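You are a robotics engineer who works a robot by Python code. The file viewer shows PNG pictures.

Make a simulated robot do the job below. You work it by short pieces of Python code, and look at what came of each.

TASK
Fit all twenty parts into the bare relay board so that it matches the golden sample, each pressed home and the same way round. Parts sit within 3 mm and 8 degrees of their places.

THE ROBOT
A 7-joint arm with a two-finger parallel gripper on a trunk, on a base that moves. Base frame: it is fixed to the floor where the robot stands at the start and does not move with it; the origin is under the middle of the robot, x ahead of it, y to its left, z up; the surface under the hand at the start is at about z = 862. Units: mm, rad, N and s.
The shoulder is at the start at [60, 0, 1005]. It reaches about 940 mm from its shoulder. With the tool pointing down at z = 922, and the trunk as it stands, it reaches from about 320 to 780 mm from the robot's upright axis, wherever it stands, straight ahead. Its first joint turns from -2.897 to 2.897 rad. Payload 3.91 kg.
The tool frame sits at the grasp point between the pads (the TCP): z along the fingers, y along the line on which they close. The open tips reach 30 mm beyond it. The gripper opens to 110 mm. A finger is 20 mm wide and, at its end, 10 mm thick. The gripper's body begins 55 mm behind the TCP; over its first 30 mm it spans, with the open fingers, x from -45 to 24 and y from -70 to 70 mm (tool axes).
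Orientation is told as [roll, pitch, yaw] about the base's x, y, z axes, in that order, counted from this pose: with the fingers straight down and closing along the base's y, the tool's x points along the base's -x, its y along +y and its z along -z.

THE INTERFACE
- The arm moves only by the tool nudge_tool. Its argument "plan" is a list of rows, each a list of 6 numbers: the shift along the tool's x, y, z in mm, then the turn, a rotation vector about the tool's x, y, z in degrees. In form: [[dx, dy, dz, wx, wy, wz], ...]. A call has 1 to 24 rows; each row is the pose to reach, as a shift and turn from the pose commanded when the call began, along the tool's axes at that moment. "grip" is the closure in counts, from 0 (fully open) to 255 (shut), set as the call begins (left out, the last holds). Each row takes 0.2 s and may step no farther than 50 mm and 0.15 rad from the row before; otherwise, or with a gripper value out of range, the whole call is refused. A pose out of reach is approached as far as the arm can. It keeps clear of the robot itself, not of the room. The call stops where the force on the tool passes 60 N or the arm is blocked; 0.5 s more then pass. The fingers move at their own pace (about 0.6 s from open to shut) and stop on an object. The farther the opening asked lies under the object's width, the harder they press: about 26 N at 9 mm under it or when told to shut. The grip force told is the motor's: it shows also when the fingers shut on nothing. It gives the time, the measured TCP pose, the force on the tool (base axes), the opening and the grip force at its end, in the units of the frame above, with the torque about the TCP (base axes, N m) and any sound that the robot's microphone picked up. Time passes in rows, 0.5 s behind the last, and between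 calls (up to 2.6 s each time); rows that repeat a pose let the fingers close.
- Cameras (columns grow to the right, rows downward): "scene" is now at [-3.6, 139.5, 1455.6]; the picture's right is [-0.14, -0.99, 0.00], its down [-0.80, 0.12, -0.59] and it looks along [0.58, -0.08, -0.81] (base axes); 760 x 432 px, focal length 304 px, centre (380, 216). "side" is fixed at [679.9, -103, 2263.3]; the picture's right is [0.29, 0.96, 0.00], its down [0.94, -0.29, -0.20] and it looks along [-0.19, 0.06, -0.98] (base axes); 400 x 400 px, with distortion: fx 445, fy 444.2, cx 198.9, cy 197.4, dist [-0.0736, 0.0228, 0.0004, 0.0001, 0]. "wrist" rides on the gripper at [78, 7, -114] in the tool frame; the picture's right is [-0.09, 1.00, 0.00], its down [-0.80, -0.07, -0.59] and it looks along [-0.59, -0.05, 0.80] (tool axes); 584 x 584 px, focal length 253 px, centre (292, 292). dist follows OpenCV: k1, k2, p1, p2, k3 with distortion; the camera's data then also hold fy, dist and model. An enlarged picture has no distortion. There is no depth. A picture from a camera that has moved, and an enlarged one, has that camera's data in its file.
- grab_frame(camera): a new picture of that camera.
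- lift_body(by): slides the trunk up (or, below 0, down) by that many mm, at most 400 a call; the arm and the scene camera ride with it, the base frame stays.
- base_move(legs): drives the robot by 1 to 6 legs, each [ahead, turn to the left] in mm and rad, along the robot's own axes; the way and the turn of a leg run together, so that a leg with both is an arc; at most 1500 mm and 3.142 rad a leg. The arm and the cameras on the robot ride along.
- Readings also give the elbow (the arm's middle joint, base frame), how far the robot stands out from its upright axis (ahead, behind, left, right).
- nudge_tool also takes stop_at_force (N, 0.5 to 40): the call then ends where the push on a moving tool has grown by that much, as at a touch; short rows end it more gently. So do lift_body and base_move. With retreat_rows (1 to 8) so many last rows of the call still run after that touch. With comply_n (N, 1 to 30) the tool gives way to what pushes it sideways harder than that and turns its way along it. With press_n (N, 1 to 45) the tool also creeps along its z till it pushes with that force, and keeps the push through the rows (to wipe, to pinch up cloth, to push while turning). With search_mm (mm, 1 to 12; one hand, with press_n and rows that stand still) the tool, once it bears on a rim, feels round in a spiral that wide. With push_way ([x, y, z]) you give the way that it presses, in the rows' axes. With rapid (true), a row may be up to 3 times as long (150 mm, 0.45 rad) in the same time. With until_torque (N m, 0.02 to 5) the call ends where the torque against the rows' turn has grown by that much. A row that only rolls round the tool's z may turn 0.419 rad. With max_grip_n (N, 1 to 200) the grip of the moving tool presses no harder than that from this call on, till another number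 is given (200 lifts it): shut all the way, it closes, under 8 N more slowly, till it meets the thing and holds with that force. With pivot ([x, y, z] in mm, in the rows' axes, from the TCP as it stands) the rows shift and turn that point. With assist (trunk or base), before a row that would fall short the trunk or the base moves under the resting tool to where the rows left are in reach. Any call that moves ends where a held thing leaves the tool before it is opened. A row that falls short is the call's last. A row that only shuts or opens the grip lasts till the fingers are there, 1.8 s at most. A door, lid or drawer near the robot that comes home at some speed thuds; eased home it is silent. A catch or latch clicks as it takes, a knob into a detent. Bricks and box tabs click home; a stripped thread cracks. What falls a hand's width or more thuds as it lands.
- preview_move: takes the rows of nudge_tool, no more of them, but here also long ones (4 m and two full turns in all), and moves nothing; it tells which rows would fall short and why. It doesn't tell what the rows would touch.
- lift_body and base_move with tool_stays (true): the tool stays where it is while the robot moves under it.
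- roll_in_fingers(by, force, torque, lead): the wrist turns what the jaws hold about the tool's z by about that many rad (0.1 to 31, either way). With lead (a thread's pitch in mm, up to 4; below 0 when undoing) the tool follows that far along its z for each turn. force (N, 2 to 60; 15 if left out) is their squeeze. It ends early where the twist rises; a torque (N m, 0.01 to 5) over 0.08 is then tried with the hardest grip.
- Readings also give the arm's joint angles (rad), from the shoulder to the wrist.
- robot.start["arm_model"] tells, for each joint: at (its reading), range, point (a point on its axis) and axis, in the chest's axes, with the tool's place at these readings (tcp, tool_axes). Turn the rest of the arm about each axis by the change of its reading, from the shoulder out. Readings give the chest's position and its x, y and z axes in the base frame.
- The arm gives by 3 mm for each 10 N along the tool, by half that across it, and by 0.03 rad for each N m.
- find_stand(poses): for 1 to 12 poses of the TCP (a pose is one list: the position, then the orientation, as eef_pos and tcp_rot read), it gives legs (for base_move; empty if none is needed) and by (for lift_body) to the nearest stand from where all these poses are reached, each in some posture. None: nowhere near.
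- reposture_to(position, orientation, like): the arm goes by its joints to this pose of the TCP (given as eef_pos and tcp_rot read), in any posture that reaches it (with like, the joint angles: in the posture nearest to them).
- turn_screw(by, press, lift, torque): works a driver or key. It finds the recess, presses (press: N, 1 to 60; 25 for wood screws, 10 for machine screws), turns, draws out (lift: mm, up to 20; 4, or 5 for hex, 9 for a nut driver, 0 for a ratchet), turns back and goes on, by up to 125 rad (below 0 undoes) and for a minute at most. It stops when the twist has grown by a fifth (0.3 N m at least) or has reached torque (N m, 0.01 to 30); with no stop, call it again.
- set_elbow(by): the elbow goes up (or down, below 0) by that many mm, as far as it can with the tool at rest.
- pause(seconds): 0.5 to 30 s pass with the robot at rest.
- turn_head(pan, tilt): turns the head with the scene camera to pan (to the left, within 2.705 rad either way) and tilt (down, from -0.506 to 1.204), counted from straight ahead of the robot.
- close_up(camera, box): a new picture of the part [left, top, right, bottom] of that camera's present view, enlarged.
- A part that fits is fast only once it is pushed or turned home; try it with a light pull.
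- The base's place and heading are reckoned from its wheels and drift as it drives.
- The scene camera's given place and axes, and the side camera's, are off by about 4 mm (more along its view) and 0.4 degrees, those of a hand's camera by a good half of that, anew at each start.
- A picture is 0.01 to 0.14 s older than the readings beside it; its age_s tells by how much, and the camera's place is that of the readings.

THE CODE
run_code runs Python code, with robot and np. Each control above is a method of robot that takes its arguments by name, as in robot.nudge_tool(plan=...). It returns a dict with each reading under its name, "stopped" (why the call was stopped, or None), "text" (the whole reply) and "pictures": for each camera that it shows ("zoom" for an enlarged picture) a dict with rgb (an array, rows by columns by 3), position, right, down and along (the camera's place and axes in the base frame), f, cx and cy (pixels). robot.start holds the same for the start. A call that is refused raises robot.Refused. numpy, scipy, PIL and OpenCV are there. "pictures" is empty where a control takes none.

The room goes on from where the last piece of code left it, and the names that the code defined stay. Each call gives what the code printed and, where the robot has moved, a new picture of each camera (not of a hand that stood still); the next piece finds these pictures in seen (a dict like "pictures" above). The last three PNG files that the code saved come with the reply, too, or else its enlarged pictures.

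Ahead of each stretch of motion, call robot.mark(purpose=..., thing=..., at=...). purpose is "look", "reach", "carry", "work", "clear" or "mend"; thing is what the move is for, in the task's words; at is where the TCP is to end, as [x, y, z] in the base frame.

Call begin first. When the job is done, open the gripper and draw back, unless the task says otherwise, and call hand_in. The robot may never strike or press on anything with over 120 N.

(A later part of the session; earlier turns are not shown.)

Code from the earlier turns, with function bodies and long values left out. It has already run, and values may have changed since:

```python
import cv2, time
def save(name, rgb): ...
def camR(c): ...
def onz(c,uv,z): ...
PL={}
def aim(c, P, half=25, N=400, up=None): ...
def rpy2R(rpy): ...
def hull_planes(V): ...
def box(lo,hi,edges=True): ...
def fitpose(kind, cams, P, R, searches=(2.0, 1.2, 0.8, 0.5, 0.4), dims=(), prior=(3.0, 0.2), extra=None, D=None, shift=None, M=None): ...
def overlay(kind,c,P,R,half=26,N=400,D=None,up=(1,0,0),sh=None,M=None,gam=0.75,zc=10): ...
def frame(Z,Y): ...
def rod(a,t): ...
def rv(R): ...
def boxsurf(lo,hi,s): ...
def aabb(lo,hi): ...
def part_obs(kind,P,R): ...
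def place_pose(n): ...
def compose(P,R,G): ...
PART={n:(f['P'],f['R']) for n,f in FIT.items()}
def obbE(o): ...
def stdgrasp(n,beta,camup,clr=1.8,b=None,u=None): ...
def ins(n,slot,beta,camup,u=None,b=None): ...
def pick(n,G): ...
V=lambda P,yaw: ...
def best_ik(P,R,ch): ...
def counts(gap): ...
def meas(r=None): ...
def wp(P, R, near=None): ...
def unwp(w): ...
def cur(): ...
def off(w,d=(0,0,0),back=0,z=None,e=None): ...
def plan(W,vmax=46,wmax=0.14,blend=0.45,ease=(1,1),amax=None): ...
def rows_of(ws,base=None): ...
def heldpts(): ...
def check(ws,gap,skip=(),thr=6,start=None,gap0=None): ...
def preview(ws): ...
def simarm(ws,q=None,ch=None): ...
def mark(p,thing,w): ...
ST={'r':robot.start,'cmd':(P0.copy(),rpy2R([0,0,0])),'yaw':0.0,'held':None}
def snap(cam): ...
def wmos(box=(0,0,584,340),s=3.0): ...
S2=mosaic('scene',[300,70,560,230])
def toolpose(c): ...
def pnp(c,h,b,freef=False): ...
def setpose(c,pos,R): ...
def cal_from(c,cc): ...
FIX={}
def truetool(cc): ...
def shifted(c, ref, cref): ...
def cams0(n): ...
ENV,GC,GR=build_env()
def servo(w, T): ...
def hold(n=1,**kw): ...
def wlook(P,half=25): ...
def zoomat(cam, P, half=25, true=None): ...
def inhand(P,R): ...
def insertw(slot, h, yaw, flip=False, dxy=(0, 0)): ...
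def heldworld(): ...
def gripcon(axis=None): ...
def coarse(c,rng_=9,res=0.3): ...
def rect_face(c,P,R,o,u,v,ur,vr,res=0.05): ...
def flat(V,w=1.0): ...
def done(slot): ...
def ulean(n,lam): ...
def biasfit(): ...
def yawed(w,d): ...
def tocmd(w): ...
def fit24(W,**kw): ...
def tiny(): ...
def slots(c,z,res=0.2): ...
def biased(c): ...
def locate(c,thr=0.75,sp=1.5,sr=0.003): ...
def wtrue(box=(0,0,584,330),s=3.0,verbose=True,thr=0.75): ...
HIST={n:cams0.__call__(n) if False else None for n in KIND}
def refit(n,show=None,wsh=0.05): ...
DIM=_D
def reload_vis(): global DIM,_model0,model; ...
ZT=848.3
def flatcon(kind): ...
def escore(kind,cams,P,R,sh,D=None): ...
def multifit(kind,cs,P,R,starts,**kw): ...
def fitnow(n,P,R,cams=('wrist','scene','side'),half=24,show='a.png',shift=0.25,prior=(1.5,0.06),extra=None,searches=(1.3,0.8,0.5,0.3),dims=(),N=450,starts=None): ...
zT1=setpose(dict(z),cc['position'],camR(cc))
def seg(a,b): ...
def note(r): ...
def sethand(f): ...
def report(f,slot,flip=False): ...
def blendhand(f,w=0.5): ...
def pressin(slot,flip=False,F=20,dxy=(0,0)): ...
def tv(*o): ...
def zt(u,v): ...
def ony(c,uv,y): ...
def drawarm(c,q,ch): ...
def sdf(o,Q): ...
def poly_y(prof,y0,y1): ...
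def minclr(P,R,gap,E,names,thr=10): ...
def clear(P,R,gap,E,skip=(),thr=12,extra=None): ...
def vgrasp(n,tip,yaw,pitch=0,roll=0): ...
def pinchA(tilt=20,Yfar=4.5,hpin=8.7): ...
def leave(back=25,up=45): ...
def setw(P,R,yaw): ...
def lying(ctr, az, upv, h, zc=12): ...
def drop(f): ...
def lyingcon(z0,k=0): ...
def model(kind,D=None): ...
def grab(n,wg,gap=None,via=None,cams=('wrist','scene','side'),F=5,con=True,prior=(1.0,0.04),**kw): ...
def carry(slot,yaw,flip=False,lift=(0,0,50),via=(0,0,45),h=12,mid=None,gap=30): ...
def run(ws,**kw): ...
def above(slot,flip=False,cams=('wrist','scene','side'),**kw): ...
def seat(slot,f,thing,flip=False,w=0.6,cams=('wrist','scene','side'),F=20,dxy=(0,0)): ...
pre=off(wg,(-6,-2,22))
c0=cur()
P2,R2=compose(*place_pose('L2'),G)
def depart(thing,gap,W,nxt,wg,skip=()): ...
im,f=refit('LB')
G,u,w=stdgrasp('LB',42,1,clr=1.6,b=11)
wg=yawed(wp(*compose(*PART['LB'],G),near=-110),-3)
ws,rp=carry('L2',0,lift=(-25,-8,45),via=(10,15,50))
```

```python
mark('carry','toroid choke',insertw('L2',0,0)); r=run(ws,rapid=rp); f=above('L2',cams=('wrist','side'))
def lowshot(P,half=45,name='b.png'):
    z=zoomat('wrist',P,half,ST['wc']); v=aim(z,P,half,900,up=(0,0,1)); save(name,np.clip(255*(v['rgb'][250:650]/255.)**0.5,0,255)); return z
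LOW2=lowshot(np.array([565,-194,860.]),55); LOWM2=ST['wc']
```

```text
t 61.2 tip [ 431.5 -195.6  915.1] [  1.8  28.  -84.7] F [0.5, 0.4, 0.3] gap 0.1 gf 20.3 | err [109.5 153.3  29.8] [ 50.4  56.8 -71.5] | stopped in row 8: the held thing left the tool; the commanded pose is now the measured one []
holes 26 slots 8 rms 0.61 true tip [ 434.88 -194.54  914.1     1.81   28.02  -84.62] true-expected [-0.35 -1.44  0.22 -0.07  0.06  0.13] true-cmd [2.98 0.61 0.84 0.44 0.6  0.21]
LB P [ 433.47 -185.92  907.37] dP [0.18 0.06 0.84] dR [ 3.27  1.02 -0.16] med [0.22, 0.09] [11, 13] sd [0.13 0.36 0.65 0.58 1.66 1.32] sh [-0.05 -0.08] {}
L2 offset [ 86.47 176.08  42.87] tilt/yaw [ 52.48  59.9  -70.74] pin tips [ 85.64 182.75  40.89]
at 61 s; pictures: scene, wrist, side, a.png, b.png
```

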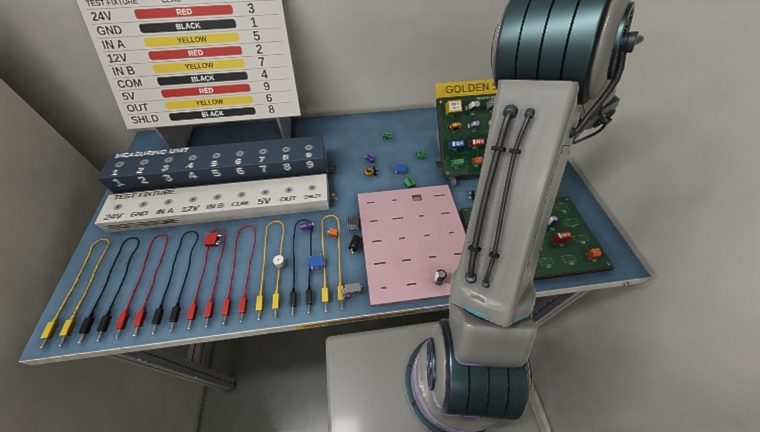

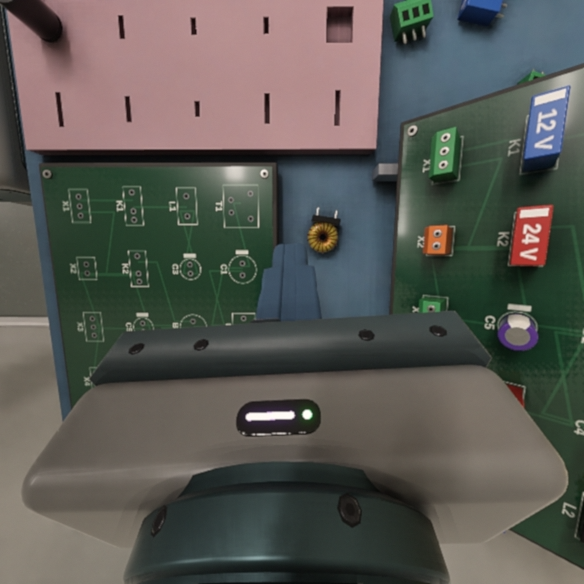

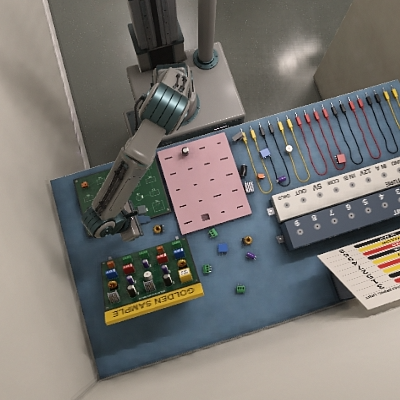

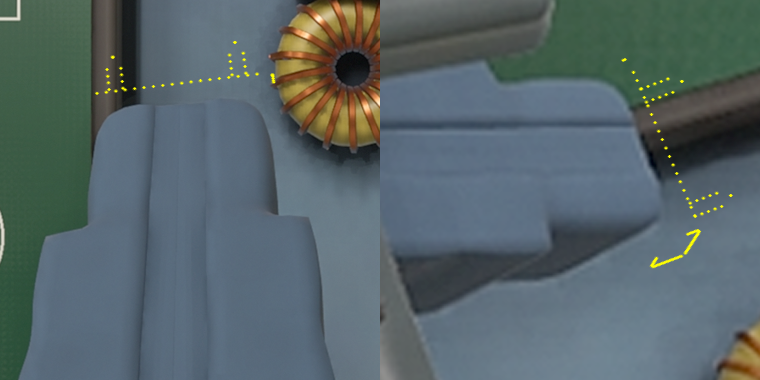

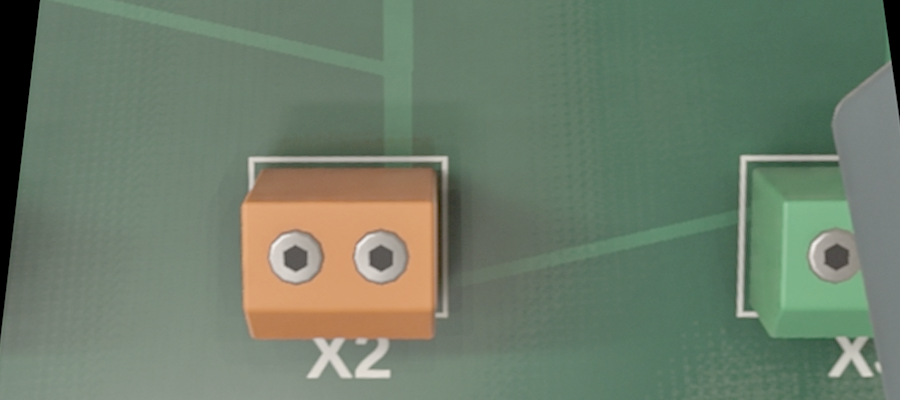

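```python
ST['held']=None; ST['cmd']=meas(); wtrue()
c=ST['wc']; pa=onz(c,(319*3,211*3),ZT+6.5); pb=onz(c,(336*3,213*3),ZT+6.5); ctr=onz(c,(323*3,236*3),ZT+6.5); print(pa,pb,ctr)
Z=ctr-(pa+pb)/2; Z/=np.linalg.norm(Z); R=frame(Z+[0,0,-0.04],np.cross(Z,[0,0,-1.])); P=ctr-17*R[:,2]; print(P,R)
f=fitnow('LB',P,R,cams=('wrist','side'),half=24,N=400,prior=(3,0.2),searches=(2,1.3,0.8,0.5,0.3))
PART['LB']=(f['P'],f['R']); ENV['LB']=part_obs('L',*PART['LB']); HIST['LB']=f['cams']; print(f['R'],f['P']+17*f['R'][:,2])
def ringgrasp(n,alpha,dyaw=0,corner=0.9,dz=0.0):
    # pad corner just over the bench, the ring's middle equally far inside both pad edges
    P,R=PART[n]; ctr=P+17*R[:,2]; az=np.degrees(np.arctan2(R[1,2],R[0,2]))+dyaw; a=np.radians(alpha); zb=ZT if ctr[2]<860 else 860.2
    d=(ctr[2]-zb-corner)/(np.sin(a)+np.cos(a)); Rt=rpy2R(np.radians([0,alpha,az])); tip=ctr+Rt[:,2]*d+Rt[:,0]*(10-d)
    return np.r_[tip,0,alpha,az],d
for al in(40,45,50):
    for dy in(0,-6,-12):
        w,d=ringgrasp('LB',al,dy); G=(PART['LB'][1].T@(unwp(w)[0]-PART['LB'][0]),PART['LB'][1].T@unwp(w)[1]); P2,R2=compose(*place_pose('L2'),G)
        print(al,dy,w,round(d,1),clear(*unwp(w),34,ENV,thr=8),'| insert',wp(P2,R2)[3:],clear(P2,R2,32,ENV,thr=8))
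```

```text
holes 26 slots 8 rms 0.62 true tip [ 434.88 -194.54  914.11    1.81   28.02  -84.62] true-expected [-0.36 -1.44  0.23 -0.07  0.06  0.13] true-cmd [ 3.34  1.04 -1.02  0.04  0.    0.12]
[ 457.3 -156.1  854.8] [ 471.94 -157.75  854.8 ] [ 461.18 -177.15  854.8 ]
[ 464.03 -160.4   855.48] [[ 0.01  0.99 -0.17]
 [ 0.04 -0.17 -0.99]
 [-1.    0.   -0.04]]
LB P [ 463.74 -161.42  855.28] dP [-0.28 -1.01 -0.2 ] dR [ 1.41 -1.94  1.01] med [0.07, 0.11] [143, 177] sd [0.06 0.07 0.46 0.16 0.3  0.41] sh [-0.08  0.1 ] {}
[[ 0.04  0.99 -0.15]
 [ 0.06 -0.15 -0.99]
 [-1.    0.03 -0.07]] [ 461.23 -178.19  854.1 ]
40 0 [ 462.3  -171.03  855.63    0.     40.    -98.54] 3.5 {'fing/table': 0.2, 'fing/LB': 3.5} | insert [ -0.   -53.99  -1.69] {'fing/board': 1.6, 'fing/K3': 6.1}
40 -6 [ 463.04 -171.19  855.63    0.     40.   -104.54] 3.5 {'fing/table': 0.2, 'fing/LB': 3.2} | insert [ 10.12 -53.58  -9.45] {'fing/board': -1.0, 'fing/K3': 7.8}
40 -12 [ 463.76 -171.41  855.63    0.     40.   -110.54] 3.5 {'fing/table': 0.2, 'fing/board': 7.5, 'fing/LB': 1.7} | insert [ 19.87 -52.39 -16.82] {'fing/board': -3.5}
45 0 [ 462.28 -171.19  856.27    0.     45.    -98.54] 3.5 {'fing/table': 0.2, 'fing/board': 6.8, 'fing/LB': 3.5} | insert [ -0.   -48.99  -1.69] {'fing/board': 2.2, 'fing/K3': 7.1}
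45 -6 [ 463.   -171.34  856.27    0.     45.   -104.54] 3.5 {'fing/table': 0.2, 'fing/board': 6.2, 'fing/LB': 3.5} | insert [  9.08 -48.65  -8.12] {'fing/board': -0.4}
45 -12 [ 463.71 -171.56  856.27    0.     45.   -110.54] 3.5 {'fing/table': 0.2, 'fing/board': 6.0, 'fing/LB': 1.9} | insert [ 17.93 -47.66 -14.3 ] {'fing/board': -2.8}
50 0 [ 462.24 -171.41  856.86    0.     50.    -98.54] 3.5 {'fing/table': 0.2, 'fing/board': 5.1, 'fing/LB': 3.4} | insert [ -0.   -43.99  -1.69] {'fing/board': 3.0}
50 -6 [ 462.95 -171.55  856.86    0.     50.   -104.54] 3.5 {'fing/table': 0.2, 'fing/board': 4.3, 'fing/LB': 3.5} | insert [  8.29 -43.71  -7.03] {'fing/board': 0.4}
50 -12 [ 463.63 -171.77  856.86    0.     50.   -110.54] 3.5 {'fing/table': 0.2, 'fing/board': 4.0, 'fing/LB': 2.2} | insert [ 16.44 -42.88 -12.2 ] {'fing/board': -2.1}
at 61 s; pictures: a.png
```

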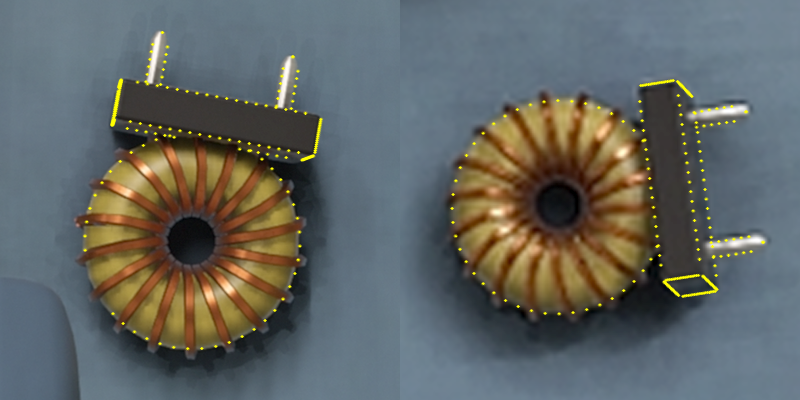

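```python
wg,d=ringgrasp('LB',48,0,corner=0.7); print(wg,d)
wc=servo(wg,ST['T']); c0=cur(); mark('mend','toroid choke',wg)
ws=plan([off(wc,(-3,-3,32)),off(wc,(0,0,9))]); print(len(ws),check(ws,34))
r=run(ws,gap=34); wtrue()
wc=servo(wg,ST['T']); r=run(plan([off(wc,(0,0,5)),off(wc,(0,0,-0.5))],vmax=3),stop_at_force=3)
r=run([cur()]*4,grip=255); wtrue()
ST['held']=('LB',*inhand(*PART['LB'])); ENV.pop('LB',None)
f=fitnow('LB',*PART['LB'],cams=('wrist','scene','side'),half=24,N=380,extra=gripcon(),prior=(1.5,0.1)); sethand(f); print('ring centre in tool',ST['held'][1]+17*ST['held'][2][:,2])
```

```text
[ 462.26 -171.3   856.43    0.     48.    -98.54] 3.612203205488379
6 {'fing/LB': (0.6, 5)}
t 62.9 tip [ 459.2 -172.3  865.6] [ -0.1  48.  -98.7] F [-0.3, -0.5, -0.8] gap 34.1 gf 0.1 | err [ 0.3  0.1 -0.8] [-0.  0.  0.] |  []
holes 10 slots 12 rms 0.50 true tip [ 462.03 -172.68  866.42   -0.05   47.99  -98.74] true-expected [ 1.18  0.26 -0.54 -0.1  -0.08 -0.11] true-cmd [ 2.99 -0.36  0.3  -0.01  0.   -0.06]
t 64.8 tip [ 460.  -170.3  858.4] [ -0.1  48.  -98.7] F [1.0, -0.5, 0.4] gap 34.1 gf 0.0 | err [0.7 0.7 2.8] [-0.   0.  -0.1] | stopped in row 7: the force on the tool changed by as much as was asked; the commanded pose now lies on the row's line, as far along as the tool got []
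t 65.9 tip [ 459.8 -170.9  857.6] [ -0.1  48.  -98.7] F [-1.2, 0.0, -0.4] gap 26.0 gf 26.3 | err [ 0.5  0.1 -0.8] [-0.   0.  -0.1] |  ['mean force: [0.31, 0.26, 0.44]']
holes 10 slots 12 rms 0.71 true tip [ 462.6  -171.5   857.18   -0.01   47.98  -98.68] true-expected [-0.36 -0.83 -0.86 -0.06  0.03 -0.01] true-cmd [ 3.12 -0.59 -0.91 -0.02 -0.02 -0.2 ]
LB P [ 463.76 -162.22  855.55] dP [ 0.01 -0.81  0.27] dR [-0.85  1.2  -0.13] med [0.07, 0.1, 0.15] [164, 148, 140] sd [0.03 0.08 0.2  0.15 0.28 0.27] sh [-0.07  0.01 -0.06  0.05] {}
ring centre in tool [-6.97 -0.27 26.01]
at 66 s; pictures: scene, wrist, side, a.png
```

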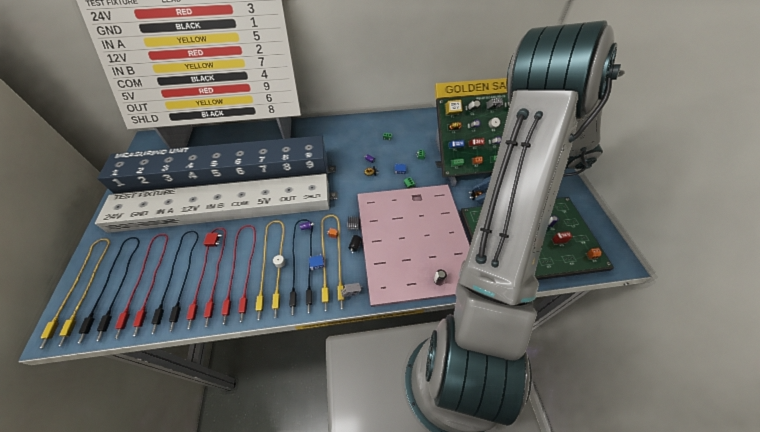

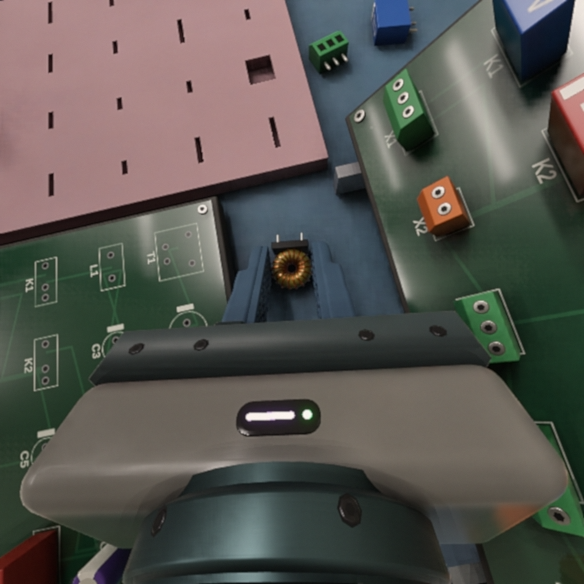

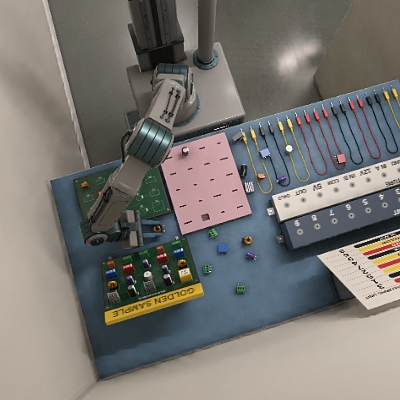

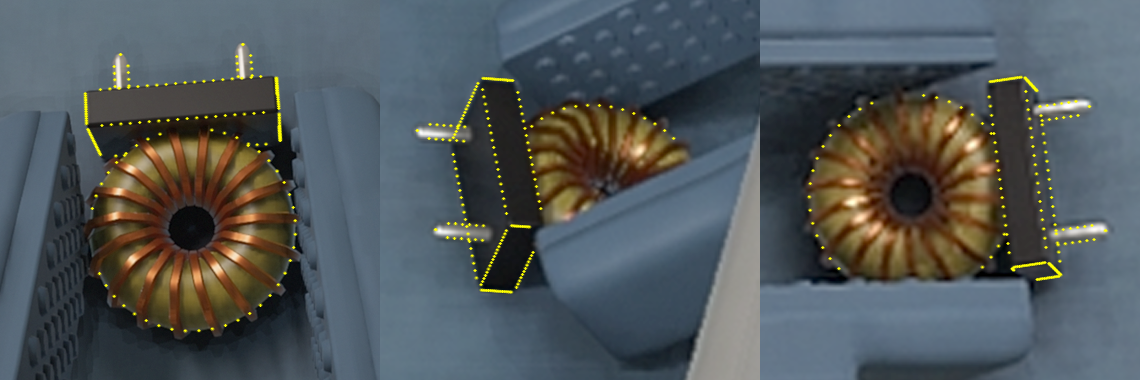

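```python
c0=cur(); r=run([off(c0,(0,0,2.5))]+[off(c0,(0,0,5))]*8); wtrue()
if r['finger_gap']>20:
    f=fitnow('LB',*heldworld(),cams=('wrist','scene','side'),half=24,N=380,extra=gripcon(),prior=(1.5,0.1)); old=ST['held']; sethand(f); print('ring centre in tool',ST['held'][1]+17*ST['held'][2][:,2],np.degrees(rv(ST['held'][2]@old[2].T)))
else: tiny()
```

```text
t 67.8 tip [ 459.  -170.1  863.1] [ -0.1  48.  -98.7] F [0.1, 0.4, 0.0] gap 26.0 gf 25.7 | err [-0.5  0.9  0. ] [-0.   0.  -0.1] |  ['mean force: [-0.14, 0.0, -0.28]']
holes 10 slots 12 rms 0.63 true tip [ 462.91 -170.6   862.69   -0.04   47.95  -98.71] true-expected [-1.47 -0.97 -1.16 -0.04 -0.    0.  ] true-cmd [ 3.63 -0.03 -0.41 -0.04 -0.04 -0.23]
LB P [ 464.   -161.25  860.9 ] dP [-0.07  0.07 -0.16] dR [ 0.01  0.66 -0.06] med [0.08, 0.08, 0.1] [155, 146, 130] sd [0.04 0.08 0.2  0.15 0.27 0.28] sh [ 0.07 -0.12 -0.02  0.11] {}
ring centre in tool [-7.03 -0.38 26.14] [ 0.39 -0.09  0.52]
at 68 s; pictures: scene, wrist, side, a.png
```

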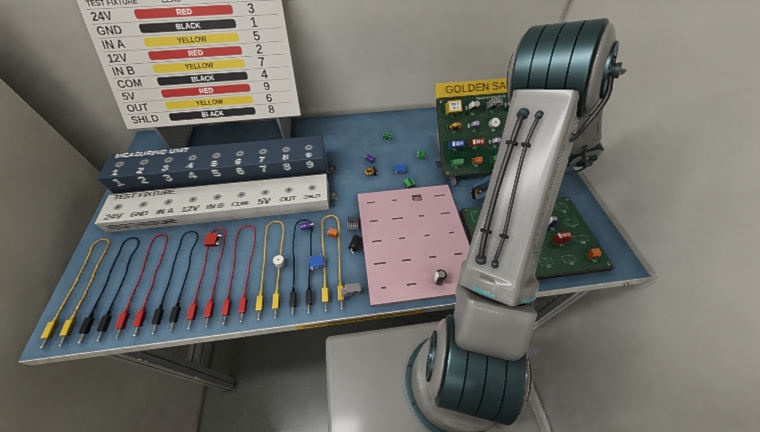

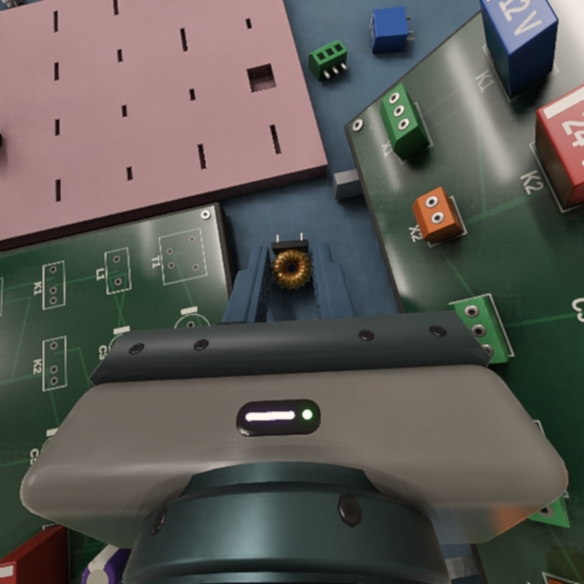

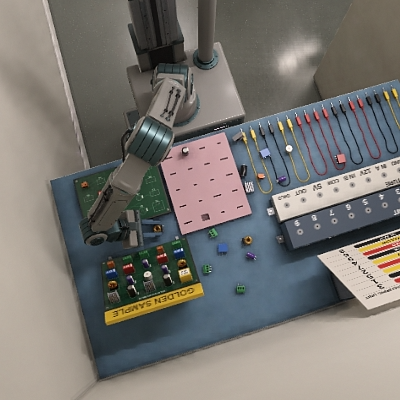

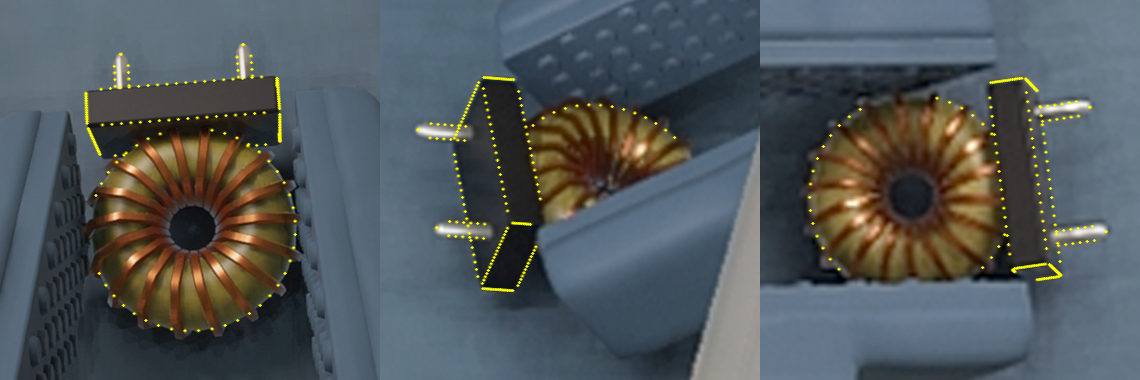

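```python
BIAS=biasfit()[0]
ws,rp=carry('L2',0,lift=(-8,-5,42),via=(12,12,36),h=13)
mark('carry','toroid choke',insertw('L2',0,0)); r=run(ws,rapid=rp)
if not r['stopped']:
    f=above('L2',cams=('wrist','side')); print(inhand(f['P'],f['R'])[0]-ST['held'][1]); LOW2=lowshot(np.array([565,-194,860.]),55); LOWM2=ST['wc']
```

```text
to [ 344.74 -361.64  886.8    -0.21  -44.9     0.16] 21 False {} ((0.27, 16, 4), array([ 1.04,  0.39, -0.25,  2.25,  1.4 ,  0.84, -2.43])) at home: {'fing/board': 2.2, 'fing/K3': 6.9}
t 72.4 tip [ 343.6 -362.2  888.6] [ -0.6 -44.8   0.3] F [0.9, 0.5, 0.1] gap 26.0 gf 26.1 | err [-1.  -0.3 -0.6] [-0.3  0.1 -0.1] |  []
holes 22 slots 0 rms 0.82 true tip [ 344.67 -362.2   887.02   -0.51  -44.78    0.26] true-expected [ 0.2   0.13 -0.21  0.01 -0.02 -0.05] true-cmd [ 0.39 -0.34 -1.98 -0.3   0.12  0.11]
LB P [ 346.42 -362.54  877.6 ] dP [-0.49  0.06 -0.12] dR [0.03 2.13 0.46] med [0.07, 0.17] [157, 105] sd [0.19 0.04 0.08 0.22 0.39 0.3 ] sh [-0.03 -0.27] {}
L2 offset [-0.58 -0.54 13.1 ] tilt/yaw [-0.18  2.24  0.36] pin tips [-0.85 -0.56  6.1 ]
[ 0.43  0.06 -0.26]
at 72 s; pictures: scene, wrist, side, a.png, b.png
```

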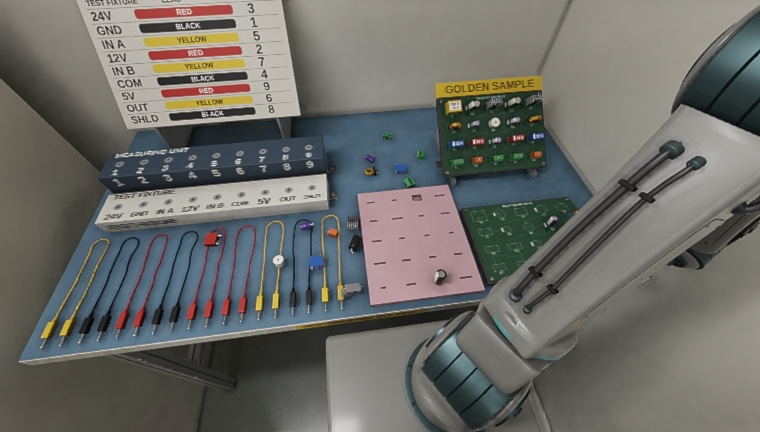

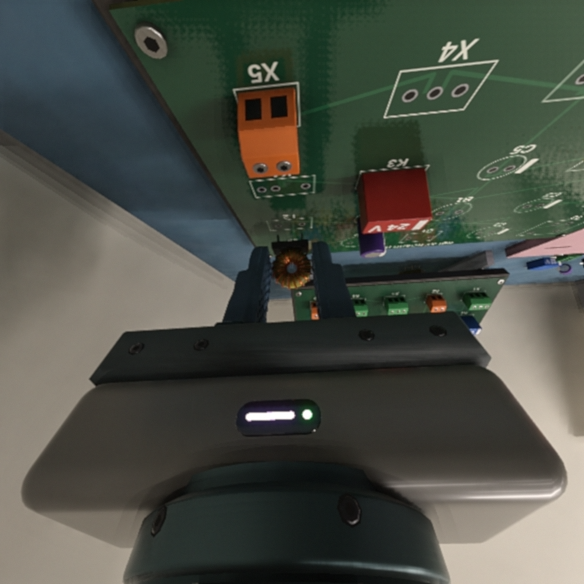

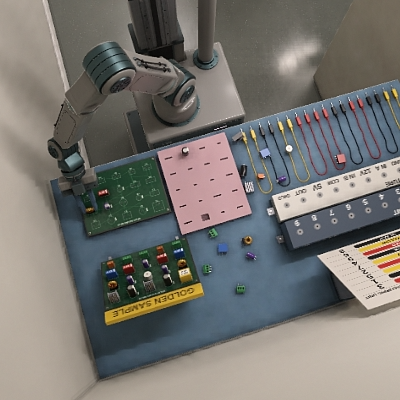

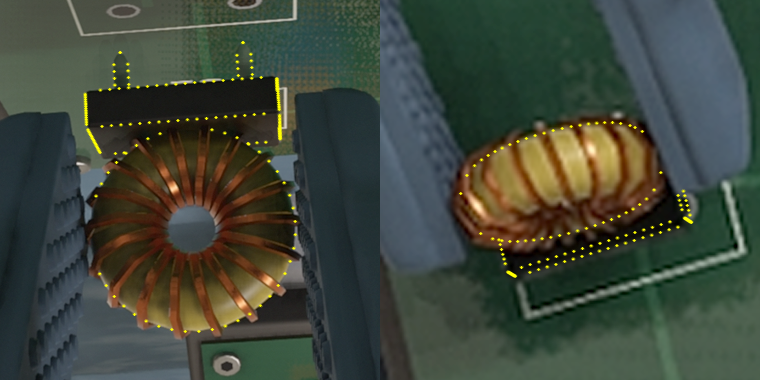

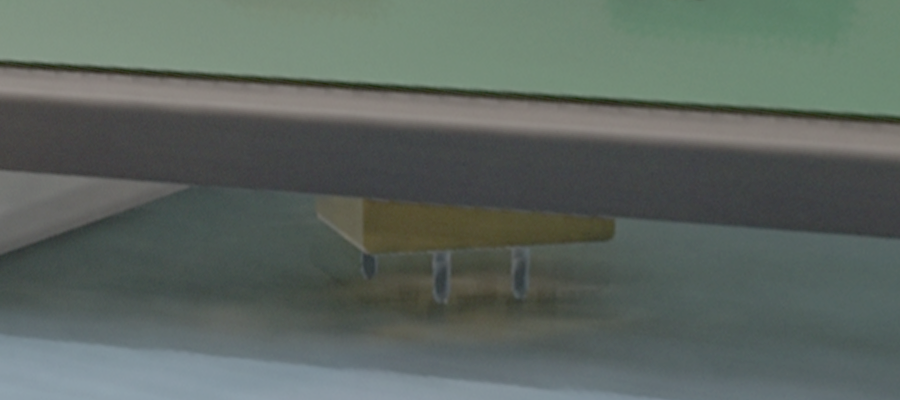

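```python
f=seat('L2',f,'toroid choke',w=0.3,cams=('wrist','side'))
LOW3=lowshot(np.array([565,-194,860.]),55); LOWM3=ST['wc']
```

```text
t 75.5 tip [ 343.3 -363.   874.7] [ -0.8 -46.4   0.5] F [-1.3, 1.4, 16.8] gap 26.0 gf 26.3 | err [-2.5 -1.5  6.8] [-0.6 -0.8 -0. ] |  ['heard: snap']
holes 11 slots 0 rms 1.16 true tip [ 345.22 -361.96  872.73   -0.79  -46.36    0.48] true-expected [-0.13  0.89  0.12  0.05  0.03 -0.02] true-cmd [-0.37 -0.65  5.13 -0.88 -0.71  0.57]
LB P [ 348.03 -362.26  863.63] dP [0.46 0.12 0.18] dR [-0.43  0.12 -0.21] med [0.08, 0.17] [134, 111] sd [0.21 0.05 0.08 0.29 0.44 0.33] sh [-0.14  0.16] {}
L2 offset [ 1.03 -0.26 -0.87] tilt/yaw [-0.82 -0.7  -0.17] pin tips [ 1.12 -0.36 -7.87]
at 76 s; pictures: scene, wrist, side, a.png, b.png
```

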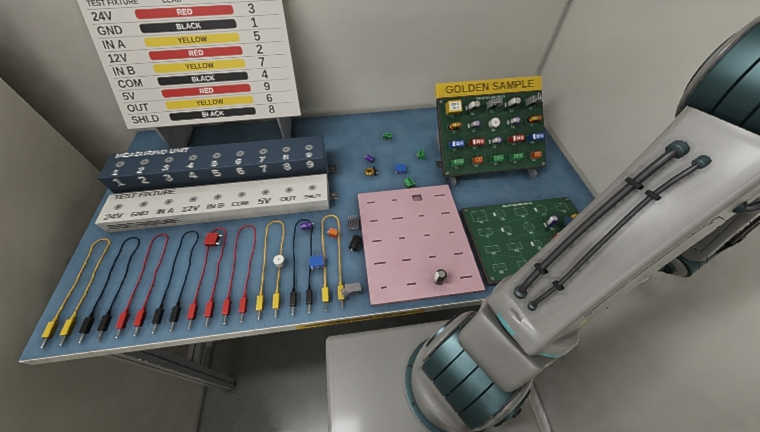

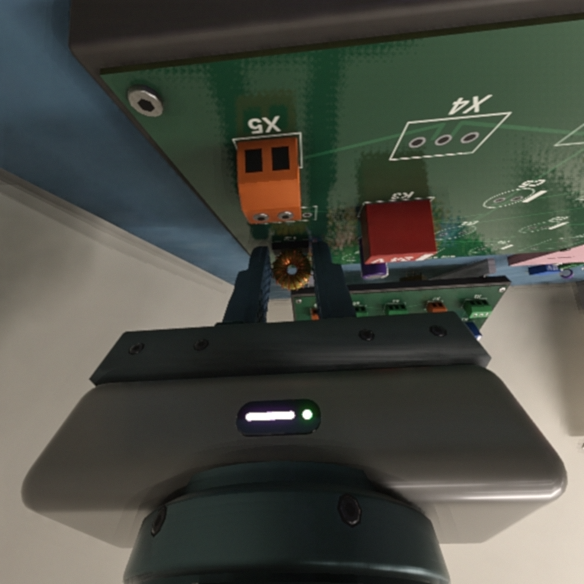

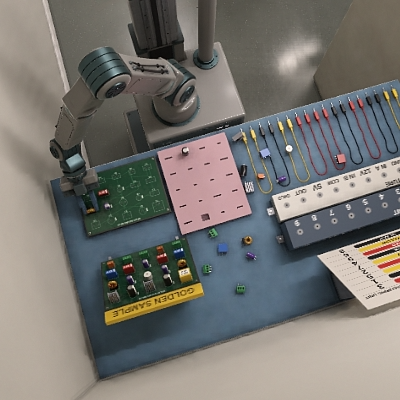

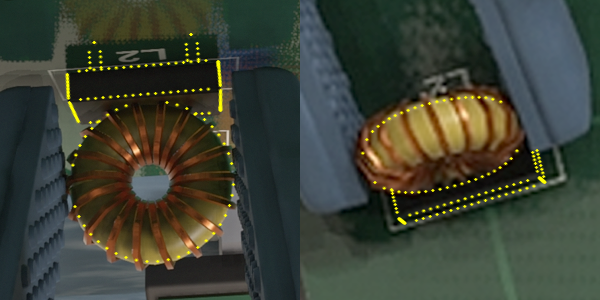

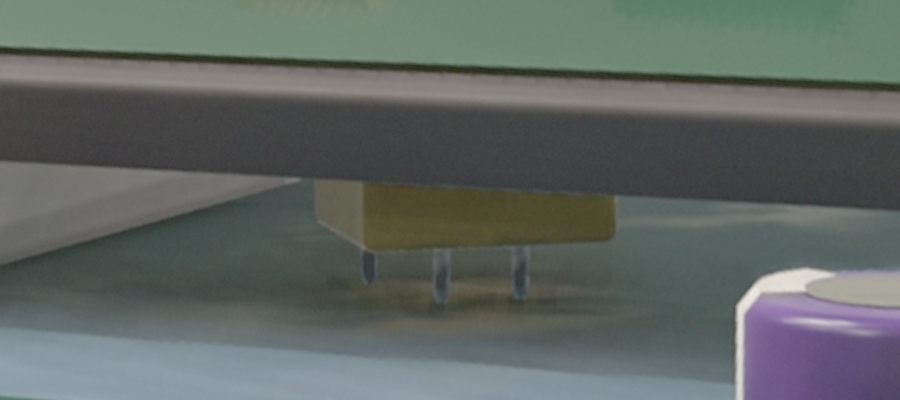

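```python
done('L2')
Pg=GC+GR@np.r_[PL['T1'],0]; cs=[aim(setpose(S2,FIX['S0']['position'],camR(FIX['S0'])),Pg+GR[:,2]*13,34,260),aim(FIX['D0'],Pg+GR[:,2]*13,34,260)]
f=fitpose('T',cs,Pg,GR,searches=(2.5,1.5,1,0.6),dims=('w','d','h'),prior=(0.5,0.01),shift=[.3,.3],extra=lambda P,R,D:[(P-Pg)@GR[:,2]/0.1]); print(f['D'],f['P']-Pg,f['med'])
ims=[overlay('T',c,f['P'],f['R'],N=300,D=f['D'],sh=s) for c,s in zip(cs,f['sh'])]; DIM['T'].update({k:round(float(f['D'][k]),1) for k in'wdh'})
occ=[(hull_planes(box((-98,-139,-16.2),(135,139,0))['V']),GC,GR)]
cs=[]
for z in(zT1,LOW2,LOW3):
    c=aim(z,[565,-194,858],28,300,up=(0,0,1)); c['occ']=occ; cs.append(c)
f=fitpose('T',cs,*PART['T'],searches=(2.5,1.5,1,0.6),prior=(4,0.1),shift=[.3]*3,extra=lambda P,R,D:[R[0,2]/.003,R[1,2]/.003]); print(f['P'],np.degrees(rv(f['R'])),f['med'],f['sh'],f['sd'])
PART['T']=(f['P'],f['R']); ENV['T']=part_obs('T',*PART['T'])
ims+=[overlay('T',c,f['P'],f['R'],N=300,sh=s,up=(0,0,1),gam=0.5,zc=2) for c,s in zip(cs,f['sh'])]; save('a.png',np.hstack(ims))
def simpush(path,mu=0.8,c=11.0,st=None):
    x=np.array(st if st is not None else [PART['T'][0][0],PART['T'][0][1],rv(PART['T'][1])[2]]); hd,hw=DIM['T']['d']/2,DIM['T']['w']/2
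    path=np.array(path,float); s=np.r_[0,np.cumsum(np.linalg.norm(np.diff(path,axis=0),axis=1))]; t=np.arange(0,s[-1],0.1); pp=np.c_[np.interp(t,s,path[:,0]),np.interp(t,s,path[:,1])]
    for p,v in zip(pp[1:],np.diff(pp,axis=0)):
        for _ in range(4):
            Rm=rod((0,0,1),x[2])[:2,:2]; best=(1e-4,None,None)
            for cn in([hd,hw],[hd,-hw],[-hd,hw],[-hd,-hw]):
                w=x[:2]+Rm@cn
                if abs(w[1]-p[1])<10 and 0<p[0]-w[0]<3 and p[0]-w[0]>best[0]: best=(p[0]-w[0],w,np.array([1.,0]))
            for sy in(-10,10):
                w=p+[0,sy]; l=Rm.T@(w-x[:2]); dd=np.array([hd,hw])-np.abs(l)
                if dd.min()>best[0]: k=dd.argmin(); best=(dd[k],w,-Rm[:,k]*np.sign(l[k]))
            if best[1] is None: break
            dep,w,n=best; r=w-x[:2]; rp=np.array([-r[1],r[0]]); K=np.eye(2)+np.outer(rp,rp)/c**2; tg=np.array([-n[1],n[0]])
            want=n*dep+tg*(v@tg)*min(1,dep/max(v@n,1e-6)); F=np.linalg.solve(K,want)
            if abs(F@tg)>mu*(F@n): F=n+mu*np.sign(F@tg)*tg; F*=dep/(n@K@F)
            x+=np.r_[F,rp@F/c**2]
    return np.r_[x[:2],np.degrees(x[2])]
for path in([(540,-204),(595,-204)],[(540,-200),(595,-200)],[(540,-198),(565,-198),(578,-205),(595,-205)],[(540,-197),(570,-197),(578,-204),(595,-204)],[(540,-200),(570,-200),(578,-204.5),(595,-204.5)]):
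    print(path,[simpush(path,mu,c).round(0) for mu in(0.4,1.2) for c in(9,13)])
```

```text
{'w': np.float64(31.928826447316666), 'd': np.float64(26.747493200608247), 'h': np.float64(24.65578020233555), 'pl': 7.0, 'pr': 0.9} [ 0.78 -0.15  0.67] [0.16, 0.12]
[ 573.94 -191.97  854.89] [ 0.03  0.03 37.73] [0.08, 0.06, 0.08] [[ 0.07 -0.01]
 [-0.05  0.02]
 [-0.03  0.01]] [1.49 0.64 0.35 0.14 0.15 0.26]
[(540, -204), (595, -204)] [array([ 600., -182.,   66.]), array([ 601., -182.,   56.]), array([ 606., -184.,   72.]), array([ 608., -186.,   60.])]
[(540, -200), (595, -200)] [array([ 609., -194.,    7.]), array([ 609., -190.,   22.]), array([ 610., -200.,   10.]), array([ 612., -198.,   19.])]
[(540, -198), (565, -198), (578, -205), (595, -205)] [array([ 607., -189.,   36.]), array([ 606., -187.,   41.]), array([ 614., -201.,   30.]), array([ 613., -199.,   32.])]
[(540, -197), (570, -197), (578, -204), (595, -204)] [array([ 609., -199.,    6.]), array([ 610., -196.,   18.]), array([ 613., -204.,   22.]), array([ 614., -203.,   27.])]
[(540, -200), (570, -200), (578, -204.5), (595, -204.5)] [array([ 607., -188.,   42.]), array([ 606., -186.,   43.]), array([ 613., -196.,   38.]), array([ 613., -196.,   38.])]
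at 76 s; pictures: a.png
```

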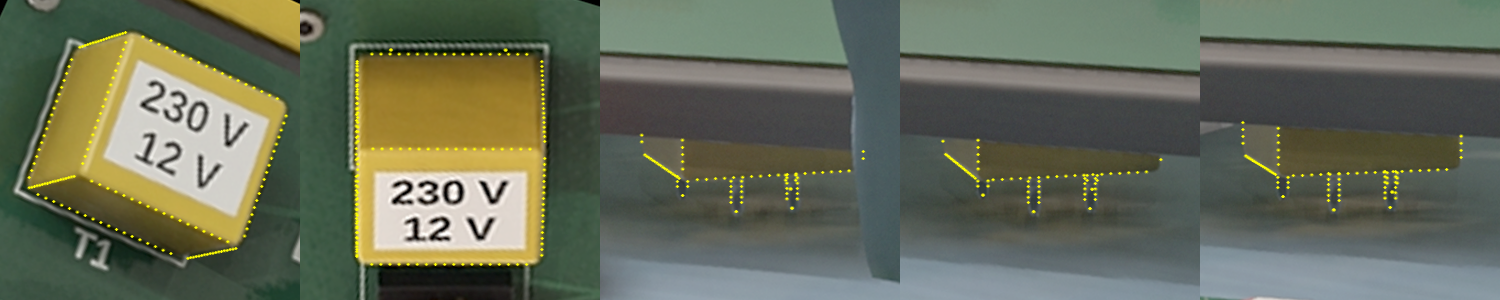

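```python
DIM['T'].update(w=32,d=27,h=25.5); ENV['T']=part_obs('T',*PART['T'])
for path in([(540,-196),(596,-196)],[(540,-194),(596,-194)],[(540,-193),(572,-193),(580,-197),(596,-197)],[(540,-192),(570,-192),(580,-199),(596,-199)],[(540,-190),(568,-190),(580,-199),(596,-199)]):
    print(path,[simpush(path,mu,c).round(0).tolist() for mu in(0.4,1.2) for c in(9,13)])
_F=np.vstack([boxsurf((-10,0,0.01),(10,10,30),2.0),boxsurf((-10,0,-45),(10,14.2,0),2.5),boxsurf((-13,0,-80),(13,15.5,-42),3)])
def flatw(x,y,h0,gam,rho=0.0):
    # lower pad's tip edge centre at (x,y,ZT+h0); hand pointing +x, nose down by gam, rolled by rho (upper finger to the right)
    R=rpy2R(np.radians([90,0,-90])); R=rod((0,1,0),np.radians(gam))@rod((1,0,0),np.radians(rho))@R
    tip=np.array([x,y,ZT+h0])+55*R[:,1]; return wp(tip-30*R[:,2],R,near=-90)
E2=dict(ENV); E2['table']=[aabb((205,-472,ZT-30),(853,790,ZT))]
WP=[(505,-193,22,17,0),(520,-193,13.5,16,0),(534,-193,12.3,15,0),(546,-193,12.4,8,1),(556,-193,13.7,4.5,2),(572,-193,14.4,3,3.2),(580,-197,14.6,2.6,3.8),(594,-197.5,14.8,2.3,3.8)]
for p in WP: w=flatw(*p); print(p,w,clear(*unwp(w),110,E2,thr=9))
```

```text
[(540, -196), (596, -196)] [[609.0, -201.0, -0.0], [609.0, -202.0, 0.0], [609.0, -204.0, 0.0], [610.0, -203.0, 1.0]]
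[(540, -194), (596, -194)] [[609.0, -198.0, 0.0], [609.0, -202.0, -0.0], [609.0, -204.0, -0.0], [610.0, -203.0, 1.0]]
[(540, -193), (572, -193), (580, -197), (596, -197)] [[609.0, -198.0, -0.0], [611.0, -203.0, 7.0], [611.0, -206.0, 5.0], [613.0, -204.0, 14.0]]
[(540, -192), (570, -192), (580, -199), (596, -199)] [[610.0, -199.0, 0.0], [613.0, -204.0, 17.0], [614.0, -205.0, 20.0], [615.0, -203.0, 26.0]]
[(540, -190), (568, -190), (580, -199), (596, -199)] [[614.0, -205.0, 20.0], [616.0, -203.0, 29.0], [616.0, -203.0, 32.0], [616.0, -202.0, 35.0]]
(505, -193, 22, 17, 0) [ 521.08 -193.    922.9    73.      0.    -90.  ] {}
(520, -193, 13.5, 16, 0) [ 535.16 -193.    914.67   74.      0.    -90.  ] {'fing/table': 3.9, 'fing/board': 8.6, 'fing/gold': 7.0}
(534, -193, 12.3, 15, 0) [ 548.24 -193.    913.73   75.      0.    -90.  ] {'fing/table': 2.6, 'fing/gold': 4.4}
(546, -193, 12.4, 8, 1) [ 553.65 -193.96  915.16   82.      0.99  -90.14] {'fing/table': 2.3, 'fing/gold': 3.9, 'fing/T': 7.5}
(556, -193, 13.7, 4.5, 2) [ 560.31 -194.92  916.8    85.5     1.99  -90.16] {'body/board': 6.1, 'fing/table': 1.6, 'fing/gold': 3.1, 'fing/T': -1.1}
(572, -193, 14.4, 3, 3.2) [ 574.87 -196.07  917.54   87.      3.2   -90.17] {'fing/table': 1.3, 'fing/gold': 2.5, 'fing/T': -8.3}
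(580, -197, 14.6, 2.6, 3.8) [ 582.49 -200.65  917.72   87.39    3.8   -90.17] {'fing/table': 1.1, 'fing/gold': 2.0, 'fing/T': -9.1}
(594, -197.5, 14.8, 2.3, 3.8) [ 596.2  -201.15  917.93   87.69    3.8   -90.15] {'body/gold': 3.3, 'fing/table': 1.2, 'fing/gold': 1.6, 'fing/T': -9.8}
at 76 s; pictures: none, as the robot has not moved
```

```python
wpre=flatw(506,-196,17,18,0); c0=off(cur(),(-1,0,5.5)); save_cmd=ST['cmd']; ST['cmd']=unwp(c0)
W=[off(c0,(0,0,30),back=18),np.r_[420,-300,975,25,-35,-30],tocmd(off(wpre,(-22,0,35))),tocmd(wpre)]
ws,rp=fit24(W); print(len(ws),rp,check(ws[:3],34,thr=8),check(ws[3:],110,thr=14,start=ws[2]),simarm(ws)); qe=simarm(ws)[1]
WP=[(520,-196,13.5,16,0),(534,-196,12.3,15,0),(546,-196,12.4,8,1),(556,-196,13.7,4.5,2),(572,-196,14.5,3,3.4),(582,-196.5,14.8,2.5,4.1),(594,-197,14.9,2.3,4.1)]
print(simarm([flatw(*p) for p in WP],qe)); ST['cmd']=save_cmd
print(preview(list(ws[::2])+[ws[-1]]+[flatw(*p) for p in WP]))
tiny()
```

```text
17 False {'fing/board': (7.7, 0), 'fing/L2': (2.9, 0)} {'fing/table': (8.1, 13), 'fing/board': (11.7, 13)} ((0.06, 14, 4), array([ 0.65,  0.47, -0.05,  2.48,  2.39,  1.12, -1.41]))
((0.11, 0, 4), array([ 0.66,  0.71,  0.07,  2.29,  2.53,  1.39, -1.46]))
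every row is in reach
at 76 s; pictures: scene, wrist, side
```

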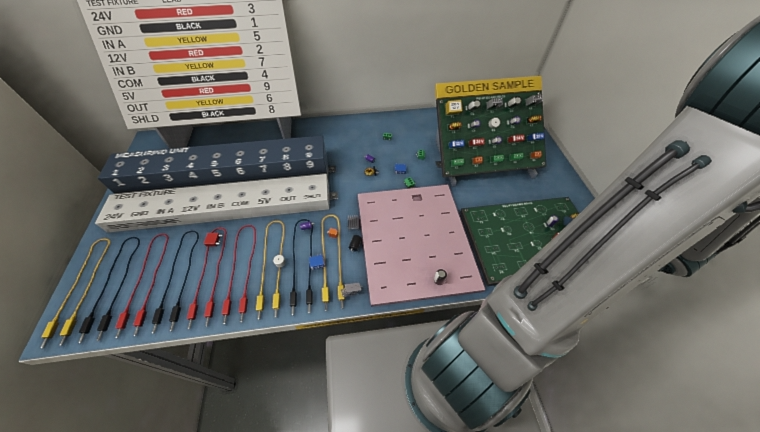

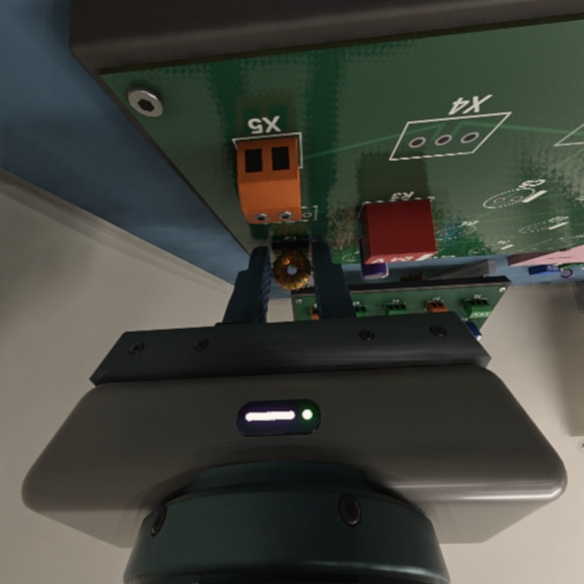

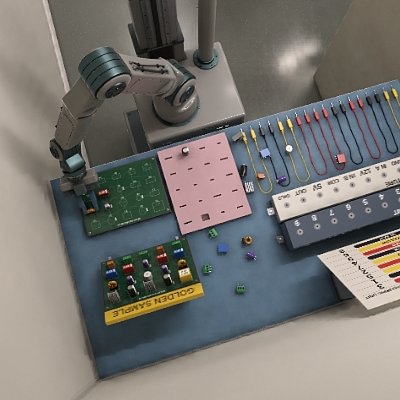

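```python
mark('clear','toroid choke',off(c0,(0,0,30),back=18))
r=run([c0]); r=hold(1,gap=34); c0=cur()
wpre=flatw(504,-196,28,19,0)
W=[off(c0,(0,0,30),back=18),np.r_[430,-300,965,25,-35,-30],tocmd(off(wpre,(-10,-10,22))),tocmd(wpre)]
ws,rp=fit24(W); print(len(ws),rp,check(ws,34,thr=10),simarm(ws)[0])
mark('reach','transformer',flatw(552,-196,13,6,1)); r=run(ws,rapid=rp); print(r['joint angles'])
cc=wtrue(box=(0,0,584,584),s=2.5); save('a.png',cv2.resize(cc['rgb'],None,fx=0.6,fy=0.6,interpolation=cv2.INTER_AREA))
```

```text
t 76.0 tip [ 343.4 -363.   874.6] [ -0.7 -45.7   0.4] F [-0.8, -1.6, 2.5] gap 25.9 gf 25.8 | err [-1.2 -1.5  1.4] [-0.6 -0.1 -0.1] |  []
t 76.5 tip [ 344.5 -361.1  873.3] [  0.  -45.7  -0.2] F [-0.7, 0.5, 0.2] gap 33.9 gf 0.0 | err [-0.1  0.3  0.1] [-0.1 -0.1 -0.1] |  ['mean force: [0.16, -1.14, 0.86]']
16 False {'fing/board': (8.0, 0), 'fing/K3': (9.3, 0), 'fing/L2': (2.9, 0), 'fing/gold': (4.7, 15)} (0.08, 14, 4)
t 80.2 tip [ 522.2 -197.2  930.7] [ 71.   -0.3 -90.1] F [0.1, 0.6, -0.2] gap 33.9 gf 0.1 | err [1.5 0.7 1. ] [-0.3 -0.  -0.1] |  []
[0.621, 0.412, -0.072, 2.48, 2.381, 1.07, -1.372]
holes 0 slots 0 rms 0.00 true tip [ 523.05 -196.98  930.25   71.14   -0.3   -90.14] true-expected [0. 0. 0. 0. 0. 0.] true-cmd [ 1.76  0.53  0.22  0.14 -0.3  -0.14]
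at 80 s; pictures: scene, wrist, side, a.png
```

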